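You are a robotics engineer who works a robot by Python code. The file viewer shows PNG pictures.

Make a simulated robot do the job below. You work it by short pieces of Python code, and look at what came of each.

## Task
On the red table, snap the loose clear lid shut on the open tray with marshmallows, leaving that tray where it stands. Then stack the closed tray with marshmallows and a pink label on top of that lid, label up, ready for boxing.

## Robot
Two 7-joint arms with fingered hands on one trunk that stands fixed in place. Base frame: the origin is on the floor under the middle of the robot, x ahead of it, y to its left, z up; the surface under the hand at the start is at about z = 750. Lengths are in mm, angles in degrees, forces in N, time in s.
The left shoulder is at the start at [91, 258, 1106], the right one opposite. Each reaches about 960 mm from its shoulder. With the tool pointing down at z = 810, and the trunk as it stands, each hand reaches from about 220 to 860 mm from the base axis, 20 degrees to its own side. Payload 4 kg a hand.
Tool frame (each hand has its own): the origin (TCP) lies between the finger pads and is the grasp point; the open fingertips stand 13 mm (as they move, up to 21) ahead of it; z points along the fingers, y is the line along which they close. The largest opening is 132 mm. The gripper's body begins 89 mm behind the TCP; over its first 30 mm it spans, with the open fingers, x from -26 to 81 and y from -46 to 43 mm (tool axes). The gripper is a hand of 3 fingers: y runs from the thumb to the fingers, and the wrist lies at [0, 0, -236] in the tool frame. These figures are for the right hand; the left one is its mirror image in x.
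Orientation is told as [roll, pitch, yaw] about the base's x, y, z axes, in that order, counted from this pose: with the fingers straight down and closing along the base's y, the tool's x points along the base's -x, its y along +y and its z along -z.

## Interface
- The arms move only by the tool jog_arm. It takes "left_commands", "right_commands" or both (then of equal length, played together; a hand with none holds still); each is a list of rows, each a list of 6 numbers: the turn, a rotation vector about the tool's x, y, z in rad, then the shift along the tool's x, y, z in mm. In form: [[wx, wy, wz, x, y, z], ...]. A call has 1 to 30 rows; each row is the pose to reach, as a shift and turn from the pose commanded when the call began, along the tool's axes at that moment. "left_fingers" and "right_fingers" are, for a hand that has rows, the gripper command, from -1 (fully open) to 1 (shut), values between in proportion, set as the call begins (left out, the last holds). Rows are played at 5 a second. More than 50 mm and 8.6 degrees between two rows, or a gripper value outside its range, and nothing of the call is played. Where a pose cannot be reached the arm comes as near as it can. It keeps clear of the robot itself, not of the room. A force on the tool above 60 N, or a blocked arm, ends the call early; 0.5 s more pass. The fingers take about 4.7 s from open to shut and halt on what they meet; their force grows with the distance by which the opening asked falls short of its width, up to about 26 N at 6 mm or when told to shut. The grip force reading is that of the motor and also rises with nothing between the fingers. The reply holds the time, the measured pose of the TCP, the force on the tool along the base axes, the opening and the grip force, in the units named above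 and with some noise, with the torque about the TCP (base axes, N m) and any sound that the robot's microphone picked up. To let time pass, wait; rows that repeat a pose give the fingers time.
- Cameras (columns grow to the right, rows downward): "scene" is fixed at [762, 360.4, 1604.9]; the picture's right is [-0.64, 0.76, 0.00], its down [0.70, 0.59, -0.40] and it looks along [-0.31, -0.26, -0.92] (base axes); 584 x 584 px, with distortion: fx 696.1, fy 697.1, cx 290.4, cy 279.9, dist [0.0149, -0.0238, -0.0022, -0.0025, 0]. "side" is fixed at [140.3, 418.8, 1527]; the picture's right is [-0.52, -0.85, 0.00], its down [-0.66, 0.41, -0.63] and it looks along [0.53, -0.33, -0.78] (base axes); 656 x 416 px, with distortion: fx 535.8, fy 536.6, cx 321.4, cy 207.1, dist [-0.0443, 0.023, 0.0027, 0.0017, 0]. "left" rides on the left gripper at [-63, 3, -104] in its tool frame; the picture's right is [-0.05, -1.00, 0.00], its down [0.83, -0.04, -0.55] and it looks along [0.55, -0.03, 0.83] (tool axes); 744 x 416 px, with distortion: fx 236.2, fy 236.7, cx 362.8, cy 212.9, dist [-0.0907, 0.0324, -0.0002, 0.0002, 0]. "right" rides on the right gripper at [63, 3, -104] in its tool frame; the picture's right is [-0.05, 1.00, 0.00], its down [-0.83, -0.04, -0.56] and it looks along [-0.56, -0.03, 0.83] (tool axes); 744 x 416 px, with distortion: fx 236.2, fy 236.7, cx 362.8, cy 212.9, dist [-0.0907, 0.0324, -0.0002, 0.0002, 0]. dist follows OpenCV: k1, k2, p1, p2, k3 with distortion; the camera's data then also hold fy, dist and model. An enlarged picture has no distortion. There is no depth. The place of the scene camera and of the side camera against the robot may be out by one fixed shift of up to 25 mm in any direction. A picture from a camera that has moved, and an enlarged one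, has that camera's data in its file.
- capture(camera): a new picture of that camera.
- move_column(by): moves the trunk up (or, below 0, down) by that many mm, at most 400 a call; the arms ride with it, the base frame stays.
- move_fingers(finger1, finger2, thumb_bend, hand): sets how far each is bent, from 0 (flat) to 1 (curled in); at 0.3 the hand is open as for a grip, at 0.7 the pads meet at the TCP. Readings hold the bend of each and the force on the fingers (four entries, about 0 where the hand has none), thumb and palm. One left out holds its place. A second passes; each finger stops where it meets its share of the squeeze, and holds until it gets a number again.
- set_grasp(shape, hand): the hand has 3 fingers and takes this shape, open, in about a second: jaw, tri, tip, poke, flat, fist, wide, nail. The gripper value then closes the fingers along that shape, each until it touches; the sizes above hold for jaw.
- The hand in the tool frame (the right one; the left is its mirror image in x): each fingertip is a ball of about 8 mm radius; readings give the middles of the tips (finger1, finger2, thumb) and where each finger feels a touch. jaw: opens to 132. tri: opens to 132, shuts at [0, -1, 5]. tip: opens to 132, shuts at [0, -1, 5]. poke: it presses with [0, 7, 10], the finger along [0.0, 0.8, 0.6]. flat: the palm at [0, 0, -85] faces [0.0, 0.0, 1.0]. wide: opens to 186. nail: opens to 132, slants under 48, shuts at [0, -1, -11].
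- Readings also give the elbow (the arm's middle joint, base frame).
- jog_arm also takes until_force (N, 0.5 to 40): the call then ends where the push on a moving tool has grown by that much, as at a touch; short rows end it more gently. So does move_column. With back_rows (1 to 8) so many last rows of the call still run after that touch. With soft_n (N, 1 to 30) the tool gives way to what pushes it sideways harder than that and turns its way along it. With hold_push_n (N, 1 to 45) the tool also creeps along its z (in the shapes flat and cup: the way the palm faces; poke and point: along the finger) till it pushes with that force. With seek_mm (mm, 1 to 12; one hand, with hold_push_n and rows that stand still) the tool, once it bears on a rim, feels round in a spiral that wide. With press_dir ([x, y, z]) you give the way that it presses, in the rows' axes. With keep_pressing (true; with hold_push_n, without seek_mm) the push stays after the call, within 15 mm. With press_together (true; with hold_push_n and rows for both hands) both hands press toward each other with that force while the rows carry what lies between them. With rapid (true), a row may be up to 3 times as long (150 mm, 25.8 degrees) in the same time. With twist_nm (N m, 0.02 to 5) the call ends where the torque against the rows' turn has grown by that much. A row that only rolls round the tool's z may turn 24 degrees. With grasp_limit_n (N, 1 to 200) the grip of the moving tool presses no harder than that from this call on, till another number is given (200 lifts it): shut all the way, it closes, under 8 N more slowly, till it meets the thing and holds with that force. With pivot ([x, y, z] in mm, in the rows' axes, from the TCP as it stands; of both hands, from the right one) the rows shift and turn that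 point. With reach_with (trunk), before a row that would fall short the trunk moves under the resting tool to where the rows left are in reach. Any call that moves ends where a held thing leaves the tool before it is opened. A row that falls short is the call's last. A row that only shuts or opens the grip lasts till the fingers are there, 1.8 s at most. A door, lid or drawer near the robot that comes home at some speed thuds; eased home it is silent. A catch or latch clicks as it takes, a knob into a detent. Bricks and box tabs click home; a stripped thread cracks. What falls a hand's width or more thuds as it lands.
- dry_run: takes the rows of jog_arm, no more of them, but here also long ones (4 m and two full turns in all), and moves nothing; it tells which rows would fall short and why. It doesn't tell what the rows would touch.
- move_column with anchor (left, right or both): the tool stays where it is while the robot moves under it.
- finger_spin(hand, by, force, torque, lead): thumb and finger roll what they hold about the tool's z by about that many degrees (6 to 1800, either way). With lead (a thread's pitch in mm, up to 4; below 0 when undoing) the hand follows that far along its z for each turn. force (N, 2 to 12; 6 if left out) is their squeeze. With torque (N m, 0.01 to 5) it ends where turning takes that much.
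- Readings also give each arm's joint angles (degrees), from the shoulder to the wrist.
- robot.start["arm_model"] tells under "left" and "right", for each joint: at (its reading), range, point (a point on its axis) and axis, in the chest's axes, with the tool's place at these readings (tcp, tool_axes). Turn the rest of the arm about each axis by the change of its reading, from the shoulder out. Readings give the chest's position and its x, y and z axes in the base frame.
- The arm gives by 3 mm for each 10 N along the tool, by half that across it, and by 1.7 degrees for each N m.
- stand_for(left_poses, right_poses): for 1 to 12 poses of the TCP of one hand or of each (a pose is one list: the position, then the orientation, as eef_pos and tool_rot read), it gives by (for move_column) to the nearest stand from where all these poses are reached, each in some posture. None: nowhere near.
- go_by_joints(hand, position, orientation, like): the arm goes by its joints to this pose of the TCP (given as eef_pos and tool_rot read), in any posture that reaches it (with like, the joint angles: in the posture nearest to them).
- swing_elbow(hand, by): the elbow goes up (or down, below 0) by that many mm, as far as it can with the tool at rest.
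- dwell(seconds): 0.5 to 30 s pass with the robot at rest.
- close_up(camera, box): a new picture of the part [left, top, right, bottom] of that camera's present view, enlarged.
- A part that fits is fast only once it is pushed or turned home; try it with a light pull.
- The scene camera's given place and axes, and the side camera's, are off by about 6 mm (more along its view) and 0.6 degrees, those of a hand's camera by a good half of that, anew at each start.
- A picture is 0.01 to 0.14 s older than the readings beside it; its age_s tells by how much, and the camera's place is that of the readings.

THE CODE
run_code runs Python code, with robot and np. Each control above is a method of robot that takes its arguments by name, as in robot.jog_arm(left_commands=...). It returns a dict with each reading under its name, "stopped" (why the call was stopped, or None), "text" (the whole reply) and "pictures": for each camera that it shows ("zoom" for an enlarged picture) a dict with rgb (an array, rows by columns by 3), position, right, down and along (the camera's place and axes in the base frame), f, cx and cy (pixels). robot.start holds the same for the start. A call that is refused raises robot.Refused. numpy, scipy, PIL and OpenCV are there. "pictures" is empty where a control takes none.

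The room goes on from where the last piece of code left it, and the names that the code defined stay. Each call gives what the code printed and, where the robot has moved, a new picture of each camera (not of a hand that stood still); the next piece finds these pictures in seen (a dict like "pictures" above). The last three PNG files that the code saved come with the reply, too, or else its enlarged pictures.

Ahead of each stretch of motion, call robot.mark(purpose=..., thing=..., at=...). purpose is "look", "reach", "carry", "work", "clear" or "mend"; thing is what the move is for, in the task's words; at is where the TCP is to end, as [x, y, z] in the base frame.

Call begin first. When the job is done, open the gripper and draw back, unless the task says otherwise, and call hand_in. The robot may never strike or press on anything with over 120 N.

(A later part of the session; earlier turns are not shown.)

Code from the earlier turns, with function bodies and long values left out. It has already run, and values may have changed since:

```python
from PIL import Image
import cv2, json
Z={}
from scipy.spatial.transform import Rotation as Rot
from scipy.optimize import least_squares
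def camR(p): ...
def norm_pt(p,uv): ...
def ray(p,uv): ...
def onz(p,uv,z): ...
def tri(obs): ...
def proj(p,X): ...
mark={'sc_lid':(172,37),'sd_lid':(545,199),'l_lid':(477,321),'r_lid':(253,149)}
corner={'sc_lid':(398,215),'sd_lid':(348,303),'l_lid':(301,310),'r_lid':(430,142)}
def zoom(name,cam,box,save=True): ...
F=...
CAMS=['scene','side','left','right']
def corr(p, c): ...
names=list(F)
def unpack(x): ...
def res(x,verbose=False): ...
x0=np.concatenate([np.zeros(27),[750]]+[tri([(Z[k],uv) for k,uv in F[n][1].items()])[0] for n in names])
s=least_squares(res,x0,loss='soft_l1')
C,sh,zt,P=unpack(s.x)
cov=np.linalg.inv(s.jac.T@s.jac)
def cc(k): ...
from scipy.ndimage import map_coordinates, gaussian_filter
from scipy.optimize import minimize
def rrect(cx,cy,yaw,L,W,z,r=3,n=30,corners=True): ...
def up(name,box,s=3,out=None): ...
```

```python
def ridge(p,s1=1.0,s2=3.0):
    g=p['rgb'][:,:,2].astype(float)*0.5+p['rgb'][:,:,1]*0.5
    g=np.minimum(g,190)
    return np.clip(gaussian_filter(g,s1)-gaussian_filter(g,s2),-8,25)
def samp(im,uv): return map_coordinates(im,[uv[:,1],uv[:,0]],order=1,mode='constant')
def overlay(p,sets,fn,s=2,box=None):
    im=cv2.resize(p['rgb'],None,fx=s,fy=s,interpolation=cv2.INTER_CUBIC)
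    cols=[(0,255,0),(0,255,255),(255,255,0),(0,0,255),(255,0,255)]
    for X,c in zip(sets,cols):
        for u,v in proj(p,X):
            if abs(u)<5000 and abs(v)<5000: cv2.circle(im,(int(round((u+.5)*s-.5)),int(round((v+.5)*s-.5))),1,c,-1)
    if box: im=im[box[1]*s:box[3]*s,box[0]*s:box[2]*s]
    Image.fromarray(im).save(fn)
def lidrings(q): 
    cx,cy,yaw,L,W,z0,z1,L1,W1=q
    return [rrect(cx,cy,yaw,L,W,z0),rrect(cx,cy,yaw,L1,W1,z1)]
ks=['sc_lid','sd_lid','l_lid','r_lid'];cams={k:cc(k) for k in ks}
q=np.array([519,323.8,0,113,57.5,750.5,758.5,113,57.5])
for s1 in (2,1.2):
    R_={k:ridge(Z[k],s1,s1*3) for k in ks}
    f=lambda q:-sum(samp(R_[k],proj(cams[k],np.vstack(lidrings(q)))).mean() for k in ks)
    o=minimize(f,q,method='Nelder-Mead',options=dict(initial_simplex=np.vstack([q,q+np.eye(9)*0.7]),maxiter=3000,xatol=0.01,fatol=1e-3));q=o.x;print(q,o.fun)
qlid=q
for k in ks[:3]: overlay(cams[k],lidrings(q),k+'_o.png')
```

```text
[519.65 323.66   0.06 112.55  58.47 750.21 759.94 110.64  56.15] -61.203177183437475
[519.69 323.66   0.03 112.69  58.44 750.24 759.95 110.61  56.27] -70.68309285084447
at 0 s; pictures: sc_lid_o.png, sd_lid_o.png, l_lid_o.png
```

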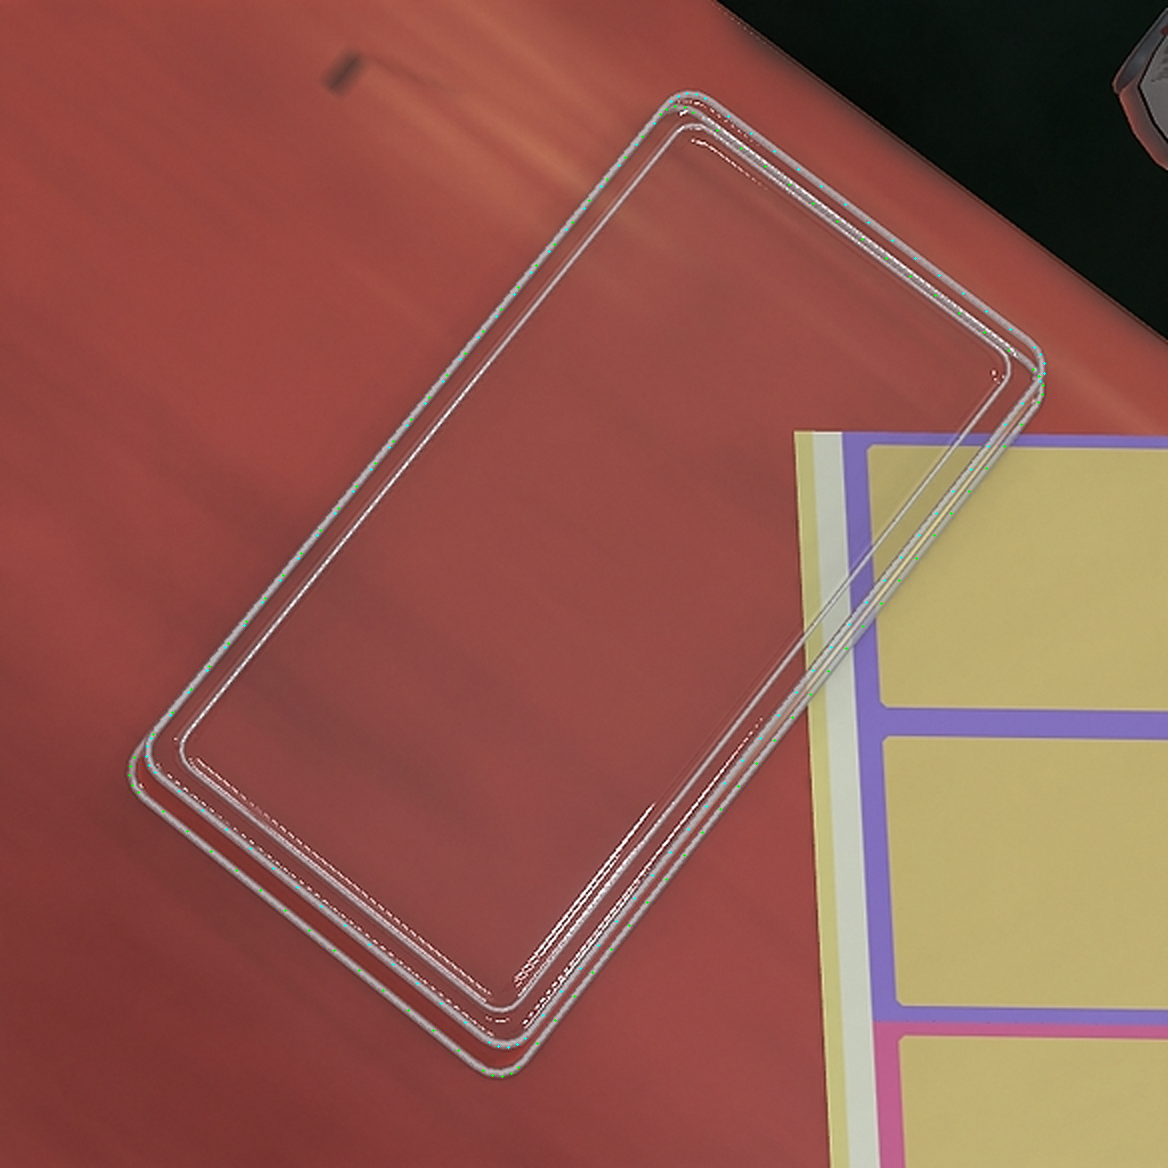

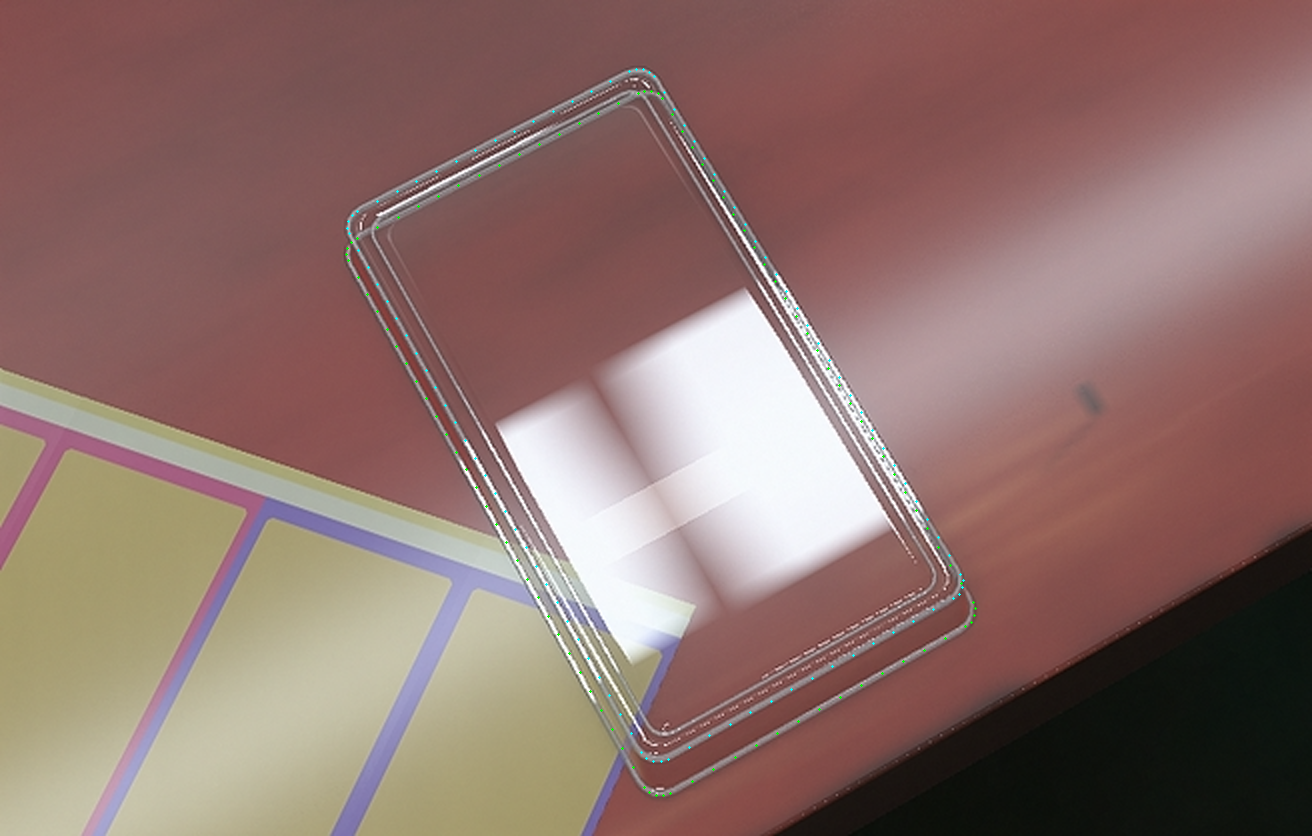

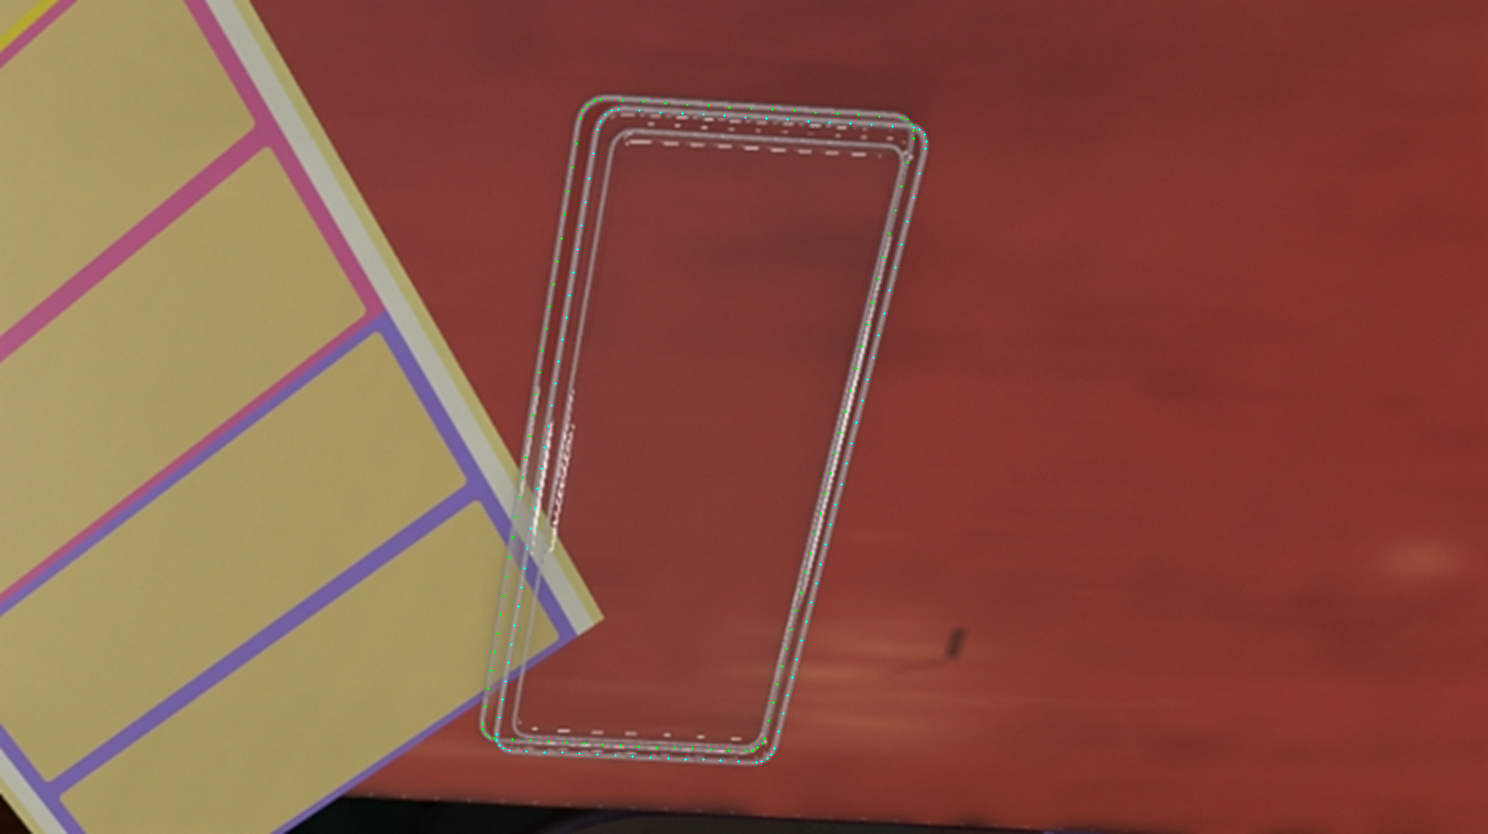

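```python
def place(X,pose):
    # pose: x,y,z,yaw,roll,pitch
    R=Rot.from_euler('ZYX',[pose[3],pose[5],pose[4]],degrees=True).as_matrix()
    return X@R.T+np.array(pose[:3])
LID=[rrect(0,0,0,112.7,58.44,0.25),rrect(0,0,0,110.6,56.27,9.95)]
def fitlid(views,pose,free=(0,1,2,3),sig=(2,1.2),step=0.8):
    pose=np.array(pose,float);free=list(free);M=np.vstack(LID)
    for s1 in sig:
        R_=[ridge(p,s1,s1*3) for p in views]
        def f(v):
            ps=pose.copy();ps[free]=v;X=place(M,ps)
            return -sum(samp(r,proj(p,X)).mean() for r,p in zip(R_,views))
        v=pose[free]
        o=minimize(f,v,method='Nelder-Mead',options=dict(initial_simplex=np.vstack([v,v+np.eye(len(v))*step]),maxiter=2000,xatol=0.01,fatol=1e-3));pose[free]=o.x
    return pose,o.fun
print([onz(cc('sc_closed'),uv,769.5) for uv in [(353,57),(511,176),(203,508),(48,371)]])
vs=[cc(k) for k in('sc_closed','sd_closed','r_closed')]
pc,sc=fitlid(vs,[683,10,759.6,1,0,0],sig=(3,2,1.2));print(pc,sc)
for k,p in zip('abc',vs): overlay(p,[place(r,pc) for r in LID],k+'_o.png')
```

```text
[array([631.77, -17.9 , 769.5 ]), array([629.22,  36.84, 769.5 ]), array([740.54,  39.76, 769.5 ]), array([740.9 , -15.74, 769.5 ])]
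[681.27  10.71 758.81   1.03   0.     0.  ] -20.772502279153514
at 0 s; pictures: a_o.png, b_o.png, c_o.png
```

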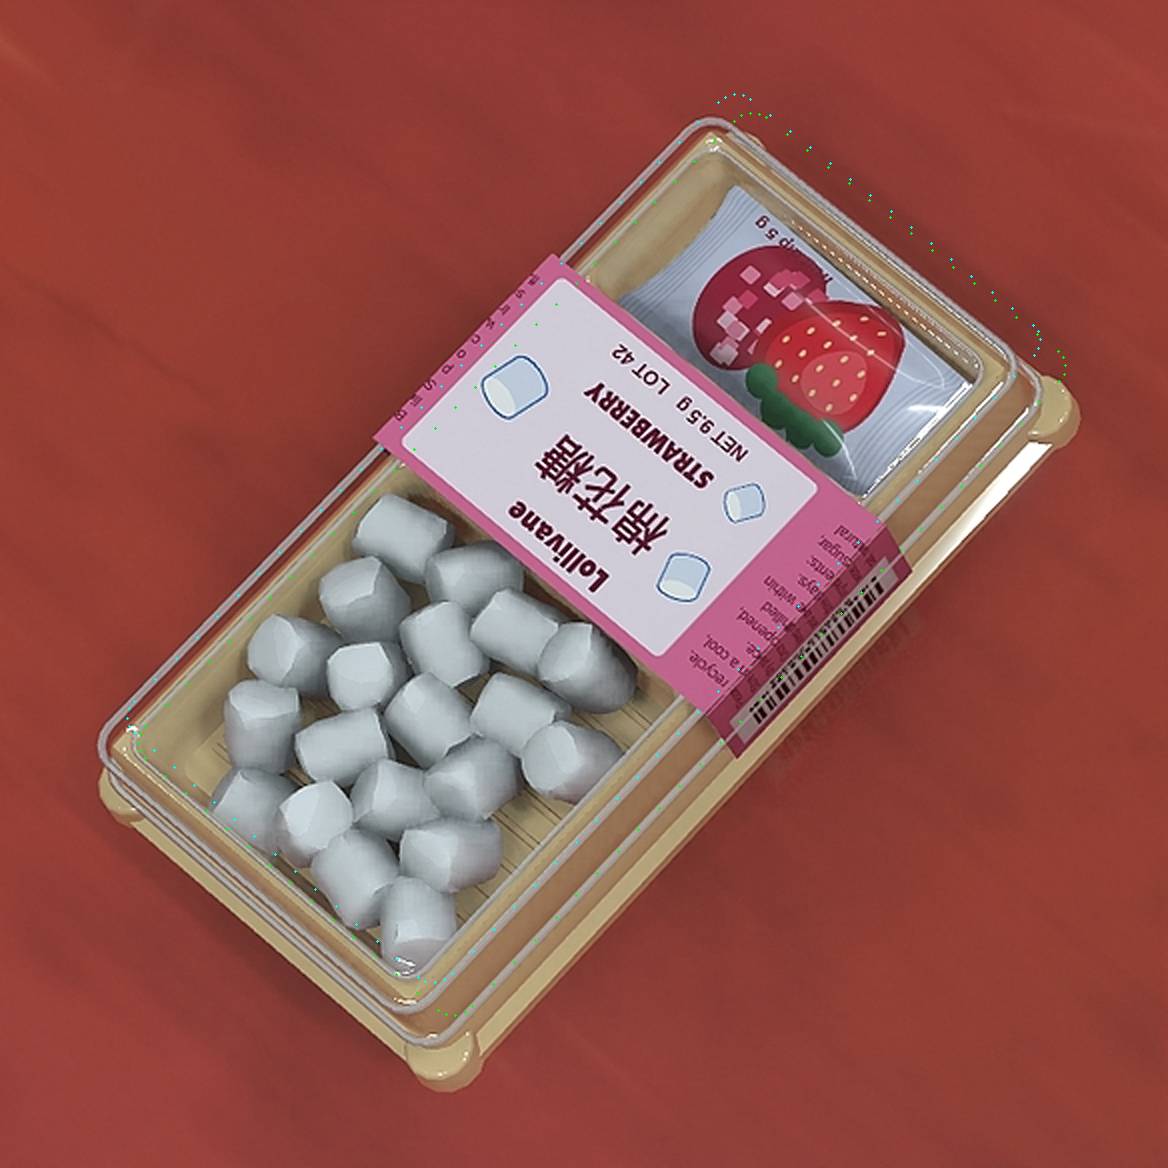

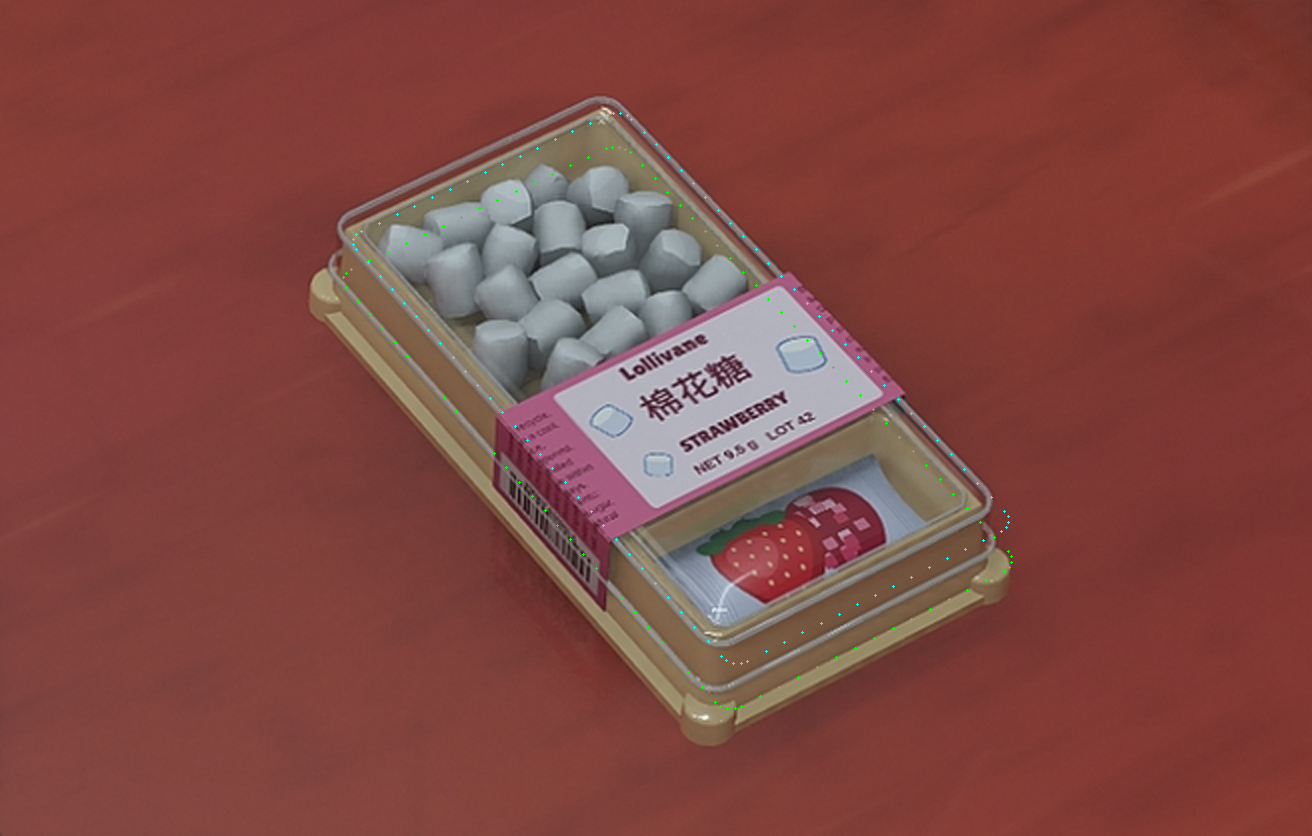

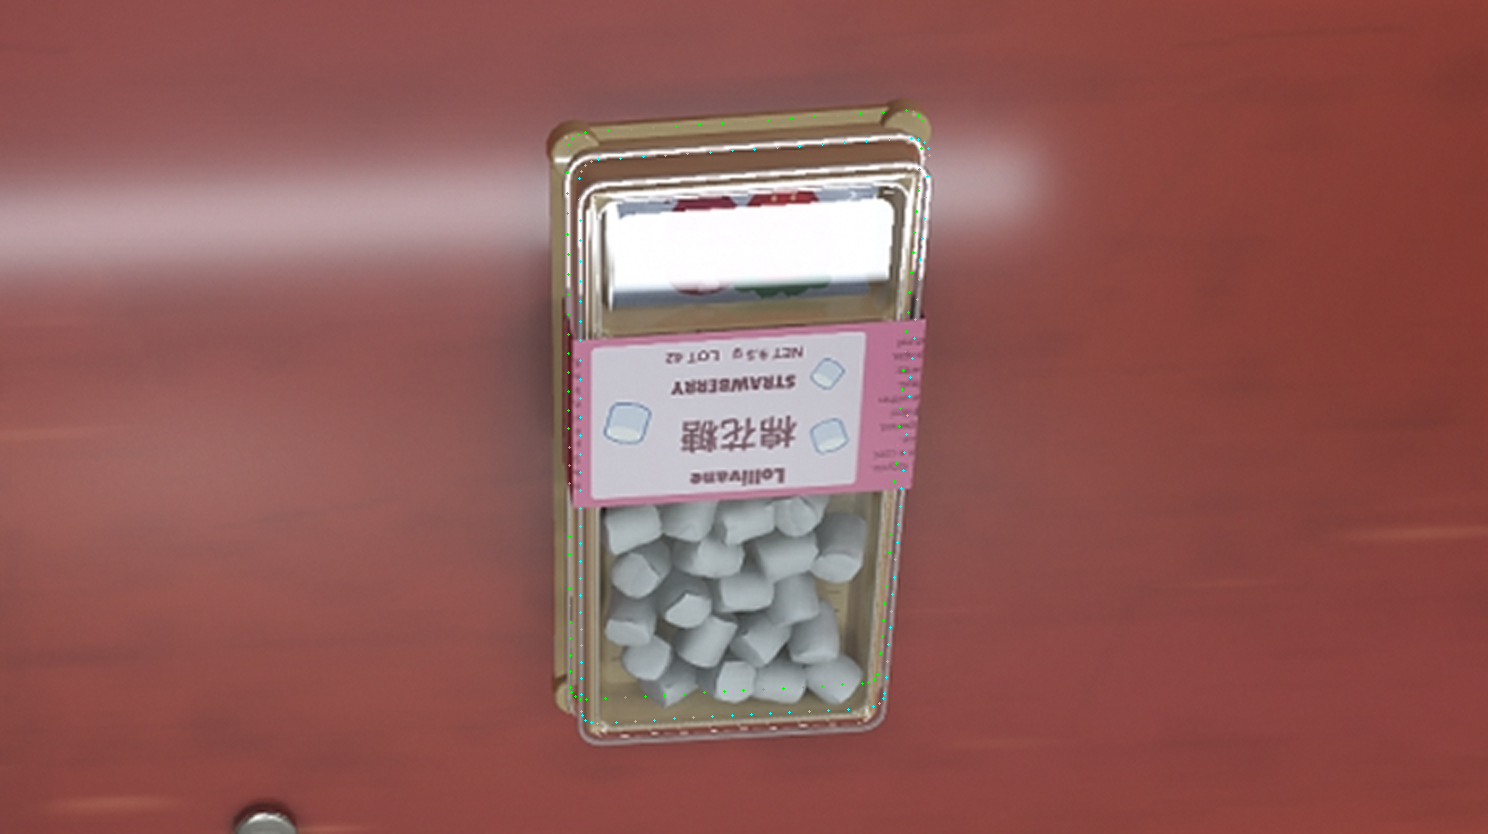

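```python
pc,sc=fitlid(vs,[685.8,10.8,759.3,1.5,0,0],sig=(1.5,1.1),step=0.4);print(pc,sc)
overlay(vs[1],[place(r,pc) for r in LID],'b_o.png')
def ortho(p,cx,cy,z,yaw=0,hw=75,hh=45,s=8):
    u,v=np.meshgrid(np.arange(-hw*s,hw*s)/s,np.arange(-hh*s,hh*s)/s)
    X=place(np.stack([u.ravel(),-v.ravel(),0*u.ravel()],1),[cx,cy,z,yaw,0,0])
    uv=proj(p,X).astype(np.float32)
    return cv2.remap(p['rgb'],uv[:,0].reshape(u.shape),uv[:,1].reshape(u.shape),cv2.INTER_CUBIC)
print(tri([(cc('sc_open'),(207,43)),(cc('sd_open'),(497,181))]),tri([(cc('sc_open'),(53,197)),(cc('sd_open'),(431,71))]))
a=ortho(cc('sc_open'),721.8,260,768,86.6);b=ortho(cc('sd_open'),721.8,260,768,86.6)
Image.fromarray(np.vstack([a,b])).save('ortho.png')
for yaw in (86.6,-93.4):
    print(yaw,robot.stand_for(left_poses=[[519.7,323.7,765,0,0,0],[721.8,260,775,0,0,yaw],[721.8,260,830,0,0,yaw]])['text'])
    print(yaw,robot.stand_for(right_poses=[[685.8,10.8,770,0,0,1.5],[721.8,260,790,0,0,yaw],[721.8,260,840,0,0,yaw]])['text'])
```

```text
[685.8   10.81 758.85   0.99   0.     0.  ] -36.774124569730056
(array([692.18, 207.74, 767.16]), [0.36, 0.36]) (array([744.74, 204.21, 766.93]), [0.07, 0.07])
86.6 by: -100.0
86.6 by: None
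-93.4 by: -100.0
-93.4 by: None
at 0 s; pictures: scene, side, b_o.png, ortho.png
```

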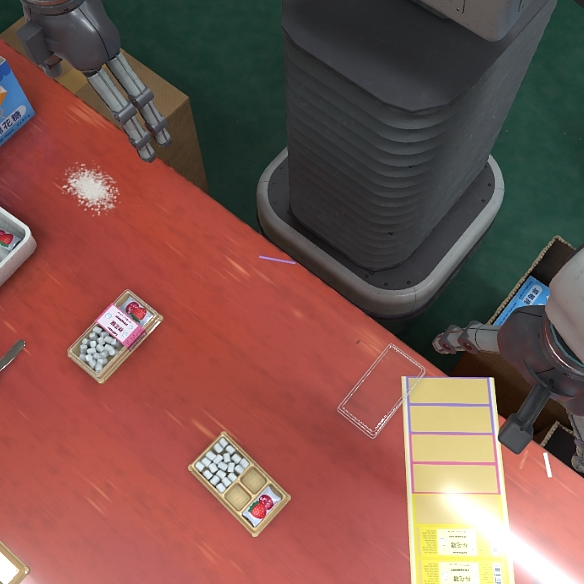

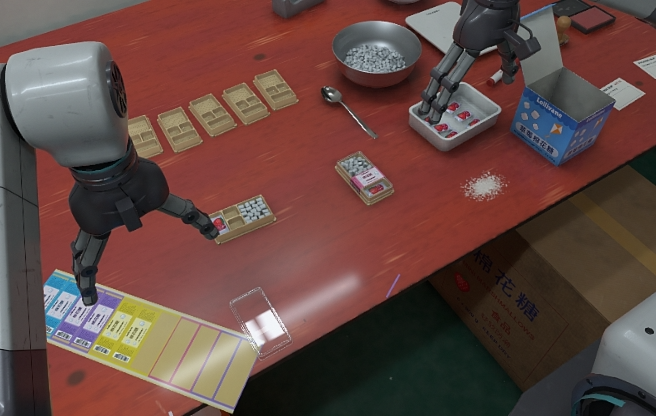

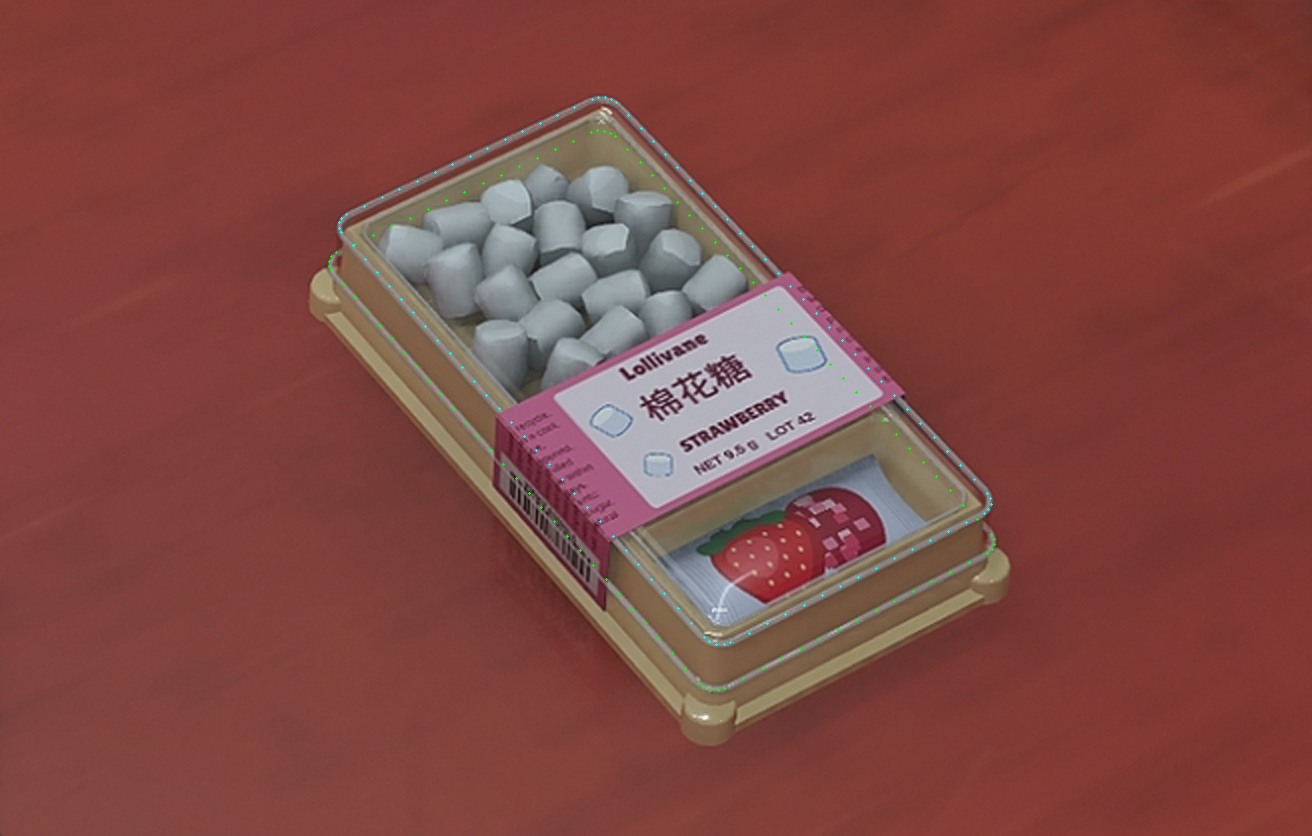

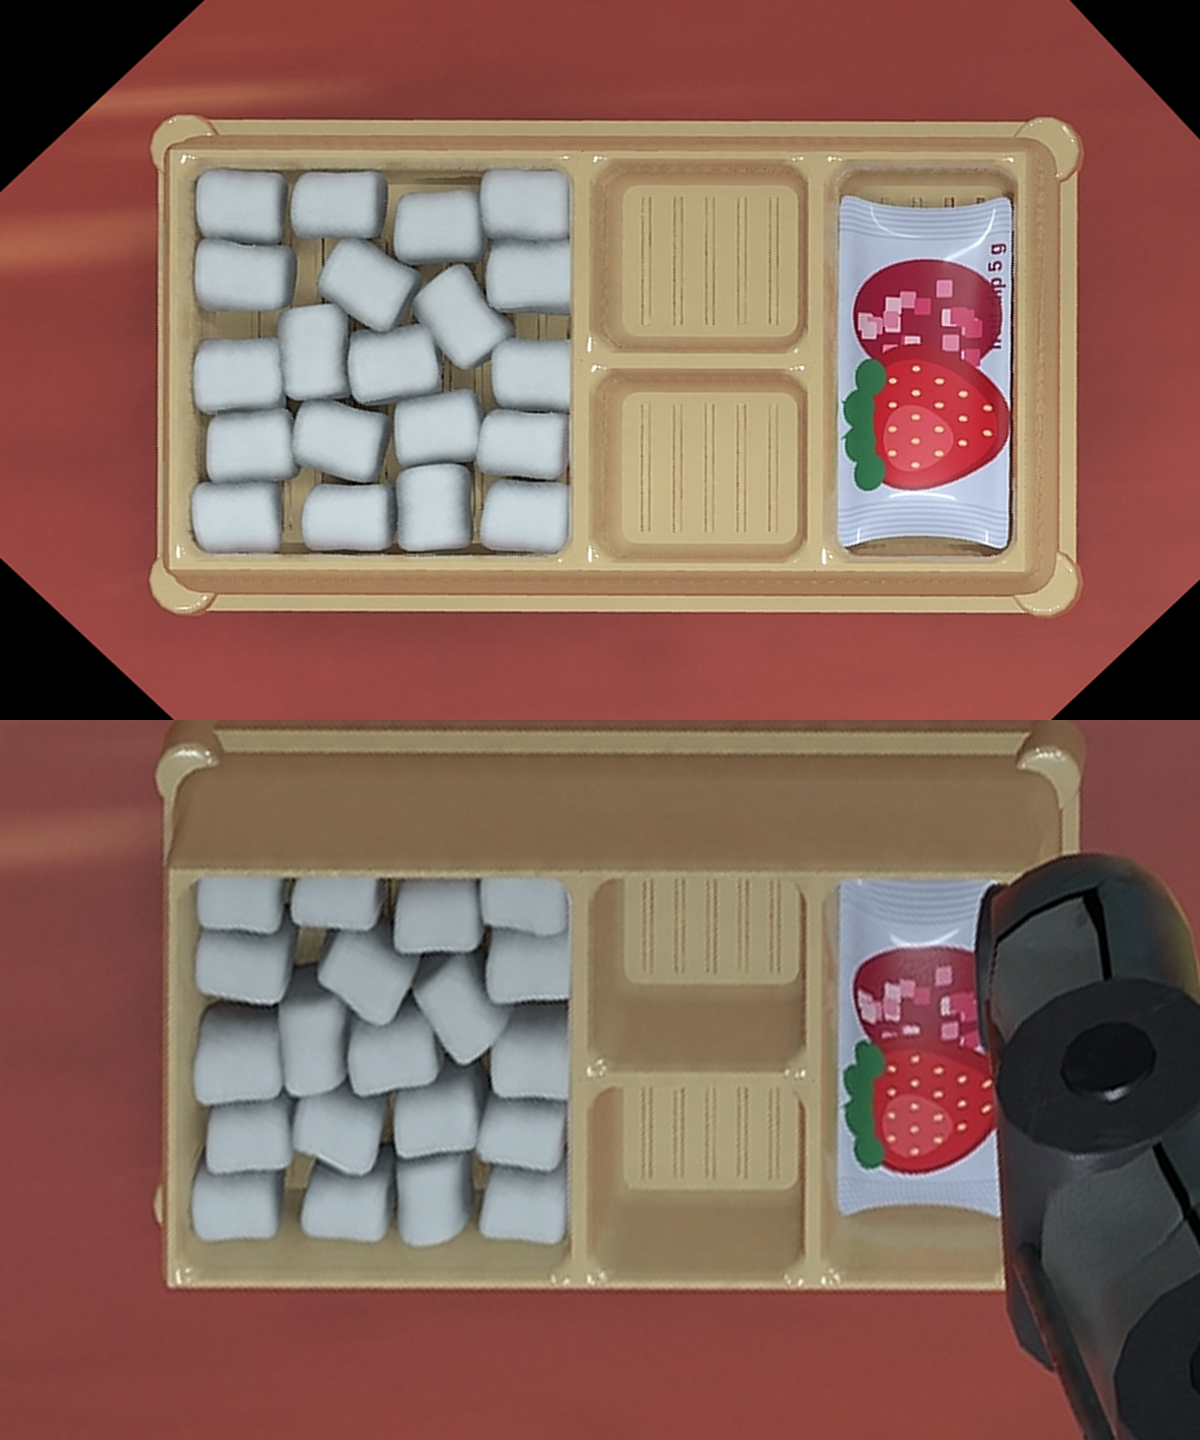

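```python
R0=np.diag([-1.,1,-1])
def Rrpy(rpy): return Rot.from_euler('xyz',rpy,degrees=True).as_matrix()@R0
def rpyR(R): return Rot.from_matrix(R@R0.T).as_euler('xyz',degrees=True)
def row(p0,Ra,p,R):
    return list(Rot.from_matrix(Ra.T@R).as_rotvec())+list(Ra.T@(np.array(p)-np.array(p0)))
st=robot.start
for poses in ([[519.7,323.7,765,0,0,0]],[[721.8,260,772,0,0,86.5]],[[721.8,260,772,0,0,-93.5]],[[721.8,260,830,0,0,86.5]],[[685.8,10.8,770,0,0,1]],[[685.8,10.8,830,0,0,1]],
   [[519.7,323.7,765,0,0,0],[721.8,260,772,0,0,86.5],[721.8,260,850,0,0,86.5],[685.8,10.8,770,0,0,1],[685.8,10.8,830,0,0,1]]):
    print('L',poses,robot.stand_for(left_poses=poses)['text'])
for t in (10,15,20,25,30):
    poses=[[685.8,10.8,770,0,-t,1],[721.8,260,790,0,-t,86.5],[721.8,260,830,0,-t,86.5]]
    print('R',t,robot.stand_for(right_poses=poses)['text'])
pL=np.array(st['left_eef_pos']);RL=Rrpy(st['left_tool_rot'])
for yaw in (86.5,-93.5):
    seq=[([519.7,323.7,830],0),([519.7,323.7,765],0),([560,310,820],yaw*.2),([721.8,260,810],yaw),([721.8,260,772],yaw),([721.8,260,830],yaw),([685.8,10.8,830],1),([685.8,10.8,770],1)]
    print(robot.dry_run(left_commands=[row(pL,RL,p,Rrpy([0,0,y])) for p,y in seq])['text'])
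```

```text
L [[519.7, 323.7, 765, 0, 0, 0]] by: 0.0
L [[721.8, 260, 772, 0, 0, 86.5]] by: -100.0
L [[721.8, 260, 772, 0, 0, -93.5]] by: -100.0
L [[721.8, 260, 830, 0, 0, 86.5]] by: -100.0
L [[685.8, 10.8, 770, 0, 0, 1]] by: -100.0
L [[685.8, 10.8, 830, 0, 0, 1]] by: -100.0
L [[519.7, 323.7, 765, 0, 0, 0], [721.8, 260, 772, 0, 0, 86.5], [721.8, 260, 850, 0, 0, 86.5], [685.8, 10.8, 770, 0, 0, 1], [685.8, 10.8, 830, 0, 0, 1]] by: -100.0
R 10 by: None
R 15 by: None
R 20 by: None
R 25 by: None
R 30 by: None
every row is in reach
left fingertips at the last pose, as now bent (base frame): [[696.0, 85.0, 768.0], [672.0, 85.0, 767.0], [687.0, -64.0, 768.0]]
every row is in reach
left fingertips at the last pose, as now bent (base frame): [[696.0, 85.0, 768.0], [672.0, 85.0, 767.0], [687.0, -64.0, 768.0]]
at 0 s; pictures: scene, side
```

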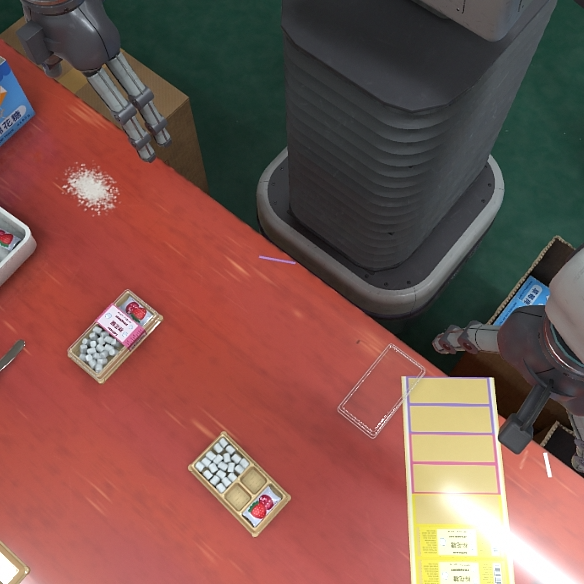

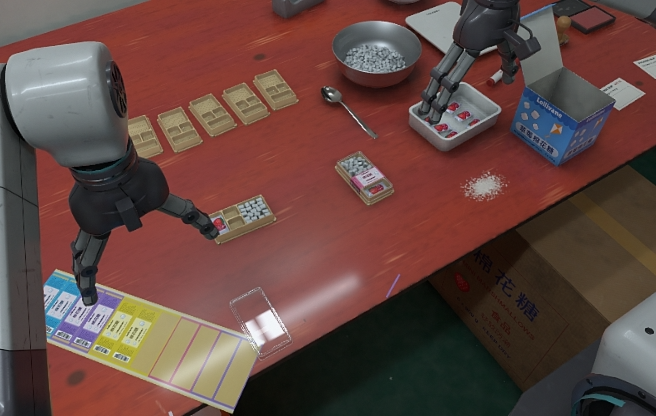

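```python
AM=st['arm_model']['left']
def fk(qd,state=st,allpts=False):
    R=np.eye(3);t=np.zeros(3);pts=[]
    for qi,a0,pt,ax in zip(qd,AM['at'],AM['point'],AM['axis']):
        pt=np.array(pt);pts.append(R@pt+t)
        Ri=Rot.from_rotvec(np.array(ax)/np.linalg.norm(ax)*np.radians(qi-a0)).as_matrix()
        t=t+R@(pt-Ri@pt);R=R@Ri
    Cx=np.array(state['chest axes']).T;cp=np.array(state['chest position'])
    p=cp+Cx@(R@np.array(AM['tcp'])+t);Rt=Cx@R@np.array(AM['tool_axes']).T
    if allpts: return [cp+Cx@x for x in pts]
    return p,Rt
print(fk(AM['at']));print(fk(AM['at'],allpts=True))
lo,hi=np.array(AM['range']).T
def ik(p,R,q0,state=st):
    q0=np.clip(q0,lo+.01,hi-.01)
    def r(q):
        a,b=fk(q,state);return np.concatenate([a-p,Rot.from_matrix(b@R.T).as_rotvec()*300,(q-q0)*0.02])
    o=least_squares(r,q0,bounds=(lo,hi));return o.x,np.linalg.norm(o.fun[:6])
for yaw in (86.5,-93.5):
    qq=np.array(AM['at'])
    for p,y in [([519.7,323.7,830],0),([519.7,323.7,765],0),([620,290,820],yaw*.5),([721.8,260,810],yaw),([721.8,260,772],yaw),([700,130,830],yaw/2),([685.8,10.8,830],1),([685.8,10.8,768],1)]:
        qq,e=ik(np.array(p),Rrpy([0,0,y]),qq);print(p,y,qq,round(e,2),fk(qq,allpts=True)[3])
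for d in (0,20,40,60,80,100):
    print(d,robot.dry_run(left_commands=[row(pL,RL,[721.8+d,260,765],Rrpy([0,0,86.5]))])['text'].split('\n')[0], '|', robot.dry_run(left_commands=[row(pL,RL,[685.8+d,10.8,765],Rrpy([0,0,1]))])['text'].split('\n')[0])
```

```text
(array([ 519.81,  429.26, 1025.3 ]), array([[-1., -0.,  0.],
       [-0.,  1.,  0.],
       [-0.,  0., -1.]]))
[array([  91.9 ,  184.78, 1106.63]), array([  91.94,  258.28, 1106.62]), array([ 120.39,  356.07, 1101.4 ]), array([ 214.39,  576.65, 1102.5 ]), array([ 326.63,  569.1 , 1153.13]), array([ 518.94,  429.12, 1261.65]), array([ 519.18,  429.13, 1206.64])]
[519.7, 323.7, 830] 0 [ 77.23  68.38 -63.96 105.57 -99.09  93.25 -55.28] 0.0 [ 233.22  563.6  1050.18]
[519.7, 323.7, 765] 0 [  72.29   67.38  -67.07  103.52 -103.07   86.09  -55.82] 0.0 [ 232.05  560.65 1033.76]
[620, 290, 820] 43.25 [  81.21   50.94  -64.38   84.6  -104.96   95.78  -17.06] 0.0 [ 314.59  504.11 1026.87]
[721.8, 260, 810] 86.5 [  86.32   32.67  -63.9    56.46 -111.47   94.7    15.96] 0.01 [ 382.85  417.79 1027.26]
[721.8, 260, 772] 86.5 [  83.65   31.98  -64.56   54.85 -112.25   91.15   15.27] 0.0 [ 380.58  414.   1012.77]
[700, 130, 830] 43.25 [  89.28   22.75  -67.89   59.72 -110.14   96.57  -13.62] 0.0 [ 408.57  362.7  1034.44]
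[685.8, 10.8, 830] 1 [  91.83    8.63  -71.52   52.11 -109.89   95.17  -48.41] 0.01 [ 426.48  279.7  1043.4 ]
[685.8, 10.8, 768] 1 [  87.48    7.86  -73.26   49.64 -111.81   89.81  -49.62] 0.0 [ 420.74  274.81 1017.23]
[519.7, 323.7, 830] 0 [ 77.23  68.38 -63.96 105.57 -99.09  93.25 -55.28] 0.0 [ 233.22  563.6  1050.18]
[519.7, 323.7, 765] 0 [  72.29   67.38  -67.07  103.52 -103.07   86.09  -55.82] 0.0 [ 232.05  560.65 1033.76]
[620, 290, 820] -46.75 [  84.07   51.63  -68.57   84.52 -102.83   94.06 -106.63] 0.01 [ 315.44  506.37 1036.88]
[721.8, 260, 810] -93.5 [  90.25   33.76  -72.17   56.12 -105.15   91.65 -163.15] 0.01 [ 384.51  422.06 1043.78]
[721.8, 260, 772] -93.5 [  87.49   32.99  -72.84   54.5  -105.89   88.17 -163.83] 0.0 [ 383.17  417.97 1028.83]
[700, 130, 830] -46.75 [  90.54   23.11  -70.39   59.6  -108.05   95.5  -103.28] 0.01 [ 409.33  364.26 1040.28]
[685.8, 10.8, 830] 1 [  90.51    8.28  -68.7    52.28 -112.6    96.35  -48.8 ] 0.01 [ 425.33  278.09 1037.12]
[685.8, 10.8, 768] 1 [  86.2     7.57  -70.44   49.84 -114.52   90.93  -50.01] 0.0 [ 419.13  273.55 1011.3 ]
0 every row is in reach | every row is in reach
20 every row is in reach | every row is in reach
40 every row is in reach | every row is in reach
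60 every row is in reach | every row is in reach
80 every row is in reach | left hand would fall short: row 1 (row 1: joint 4 at its end (1 is at the shoulder); short by 11.0 mm and 0.0 degrees; another posture of the arm reaches the last pose; with reach_with the robot looks for a place from which the rows are in reach)
100 left hand would fall short: row 1 (row 1: joint 4 at its end (1 is at the shoulder); short by 27.0 mm and 5.0 degrees; the last pose is in reach with the trunk moved by -50.0 mm; with reach_with the robot looks for a place from which the rows are in reach) | left hand would fall short: row 1 (row 1: the arm is stretched; short by 38.0 mm and 0.0 degrees; the last pose is in reach with the trunk moved by -50.0 mm; with reach_with the robot looks for a place from which the rows are in reach)
at 0 s; pictures: scene, side
```

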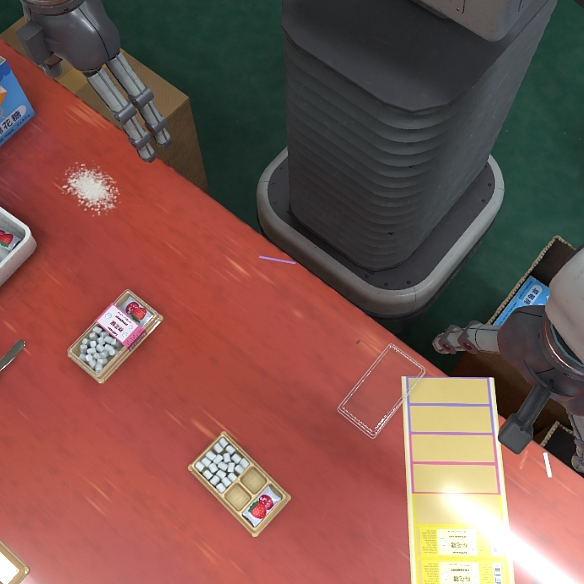

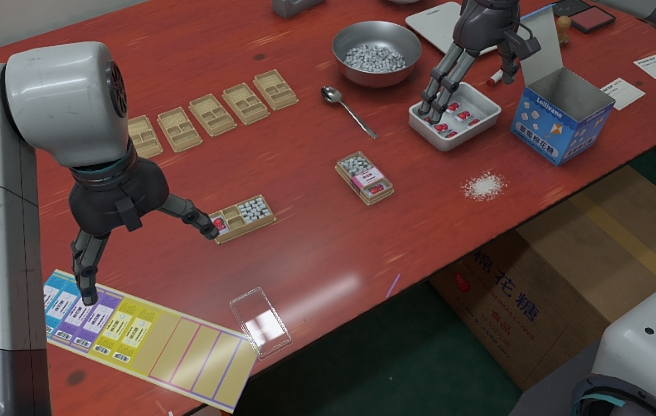

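```python
from scipy.spatial.transform import Slerp
from math import comb
cmd={'p':pL.copy(),'R':RL.copy()}
last=st
def show(r):
    print('t',r['time_s'],'stopped:',r['stopped'])
    for l in r['text'].split('\n'):
        if not l.startswith(('right_','chest axes','time_s','trunk')): print('  ',l)
def bez(ctrl,t):
    ctrl=np.array(ctrl,float);n=len(ctrl)-1
    return sum(comb(n,i)*np.outer((1-t)**(n-i)*t**i,ctrl[i]) for i in range(n+1))
def ease(n,a=0.3):
    t=np.linspace(0,1,401);v=np.minimum(1,np.minimum(t,1-t)/a);v=np.sin(v*np.pi/2);s=np.cumsum(v);s=(s-s[0])/(s[-1]-s[0])
    return np.interp(np.arange(1,n+1)/n,t,s)
def path(ctrl,rpy,n,turn=(0,1)):
    P=bez([cmd['p']]+list(ctrl),np.linspace(0,1,400));L=np.r_[0,np.cumsum(np.linalg.norm(np.diff(P,axis=0),axis=1))]
    s=ease(n);pts=np.stack([np.interp(s*L[-1],L,P[:,i]) for i in range(3)],1)
    R1=cmd['R'] if rpy is None else Rrpy(rpy)
    sl=Slerp([0,1],Rot.from_matrix([cmd['R'],R1]))
    u=np.clip((s-turn[0])/(turn[1]-turn[0]),0,1)
    return list(zip(pts,sl(u).as_matrix()))
def rows_of(poses): return [[float(x) for x in row(cmd['p'],cmd['R'],p,R)] for p,R in poses]
def play(poses,**kw):
    global last
    r=robot.jog_arm(left_commands=rows_of(poses),**kw);last=r
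    if r['stopped'] is None and 'hold_push_n' not in kw: cmd['p'],cmd['R']=np.array(poses[-1][0],float),poses[-1][1]
    else: cmd['p'],cmd['R']=np.array(r['left_eef_pos']),Rrpy(r['left_tool_rot'])
    show(r);return r
def gval(w): return float(1-2*w/132)
tgt=[519.7,323.9,797]
robot.mark(purpose='reach',thing='loose clear lid',at=[519.7,323.9,771])
r=play(path([[522,360,960],[519.7,323.9,880],tgt],[0,0,0],10),left_fingers=gval(76))
```

```text
t 3.0 stopped: None
   left_eef_pos: [519.5, 323.9, 797.1]
   left_tool_rot: [0.1, -0.1, -0.1]
   left_force: [0.5, -0.2, 0.3]
   left_torque: [0.0, 0.02, -0.01]
   left_grip_width: 76.2
   left_grasp_force: 0.1
   left_shape: jaw
   left_bend: [0.47, 0.47, 0.47]
   left_finger forces: [0.1, 0.0, 0.1, 0.0, 0.0, 0.1]
   left_fingertips: [[-11.3, 45.0, 5.5], [11.3, 44.8, 5.1], [-0.2, -47.0, 5.3]]
   left_joint angles: [73.5, 68.4, -63.6, 106.0, -101.6, 90.4, -55.0]
   left_elbow: [226.6, 565.9, 1041.5]
   left joints allow a turn about the tool's z of: [110.0, -230.0]
   chest position: [58.7, 1.5, 1115.4]
at 3 s; pictures: scene, left, side
```

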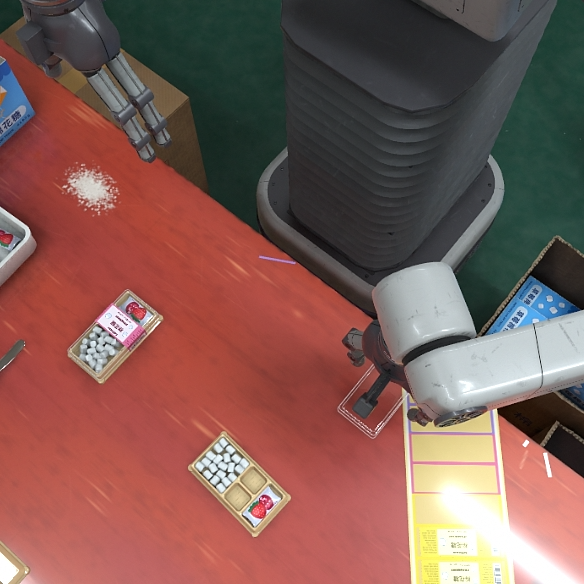

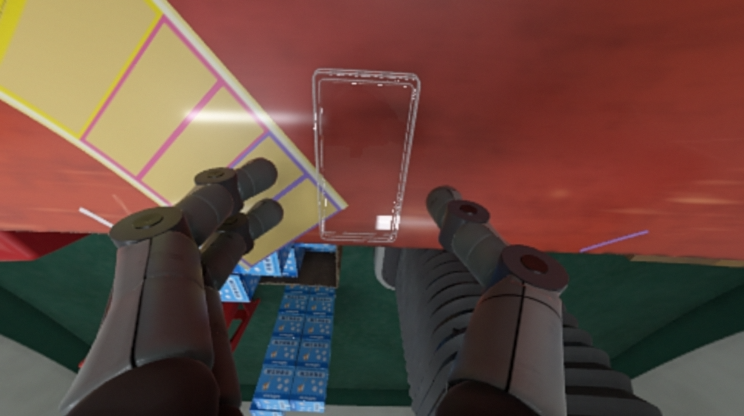

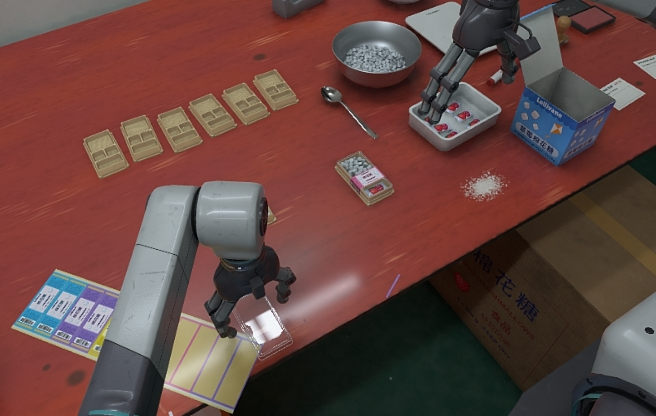

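```python
zoom('l2','left',[190,55,550,256]);zoom('l2strip','left',[550,205,680,278],False);zoom('sd2','side',[180,265,335,363])
v=cc('l2')
pl,s_=fitlid([v],[519.7,323.7,750,0,0,0],sig=(4,2.5,1.5));print(pl,s_)
def tips(r): return np.array(r['left_eef_pos'])+np.array(r['left_fingertips'])@Rrpy(r['left_tool_rot']).T
def balls(r,p,rad=8):
    out=[]
    for c in tips(r):
        d=c-p['position'];d/=np.linalg.norm(d);a=np.cross(d,[0,0,1.]);a/=np.linalg.norm(a);b=np.cross(d,a)
        out+=[c+rad*(np.cos(t)*a+np.sin(t)*b) for t in np.linspace(0,6.28,40)]
    return np.array(out)
overlay(v,[place(x,pl) for x in LID]+[balls(last,v),P[:7]],'a_o.png')
v2=cc('sd2');overlay(v2,[place(x,pl) for x in LID]+[balls(last,v2)],'b_o.png')
overlay(cc('l2strip'),[P[:7]],'c_o.png',s=1)
```

```text
[521.13 324.06 753.04   0.02   0.     0.  ] -17.615281539064753
at 3 s; pictures: a_o.png, b_o.png, c_o.png
```

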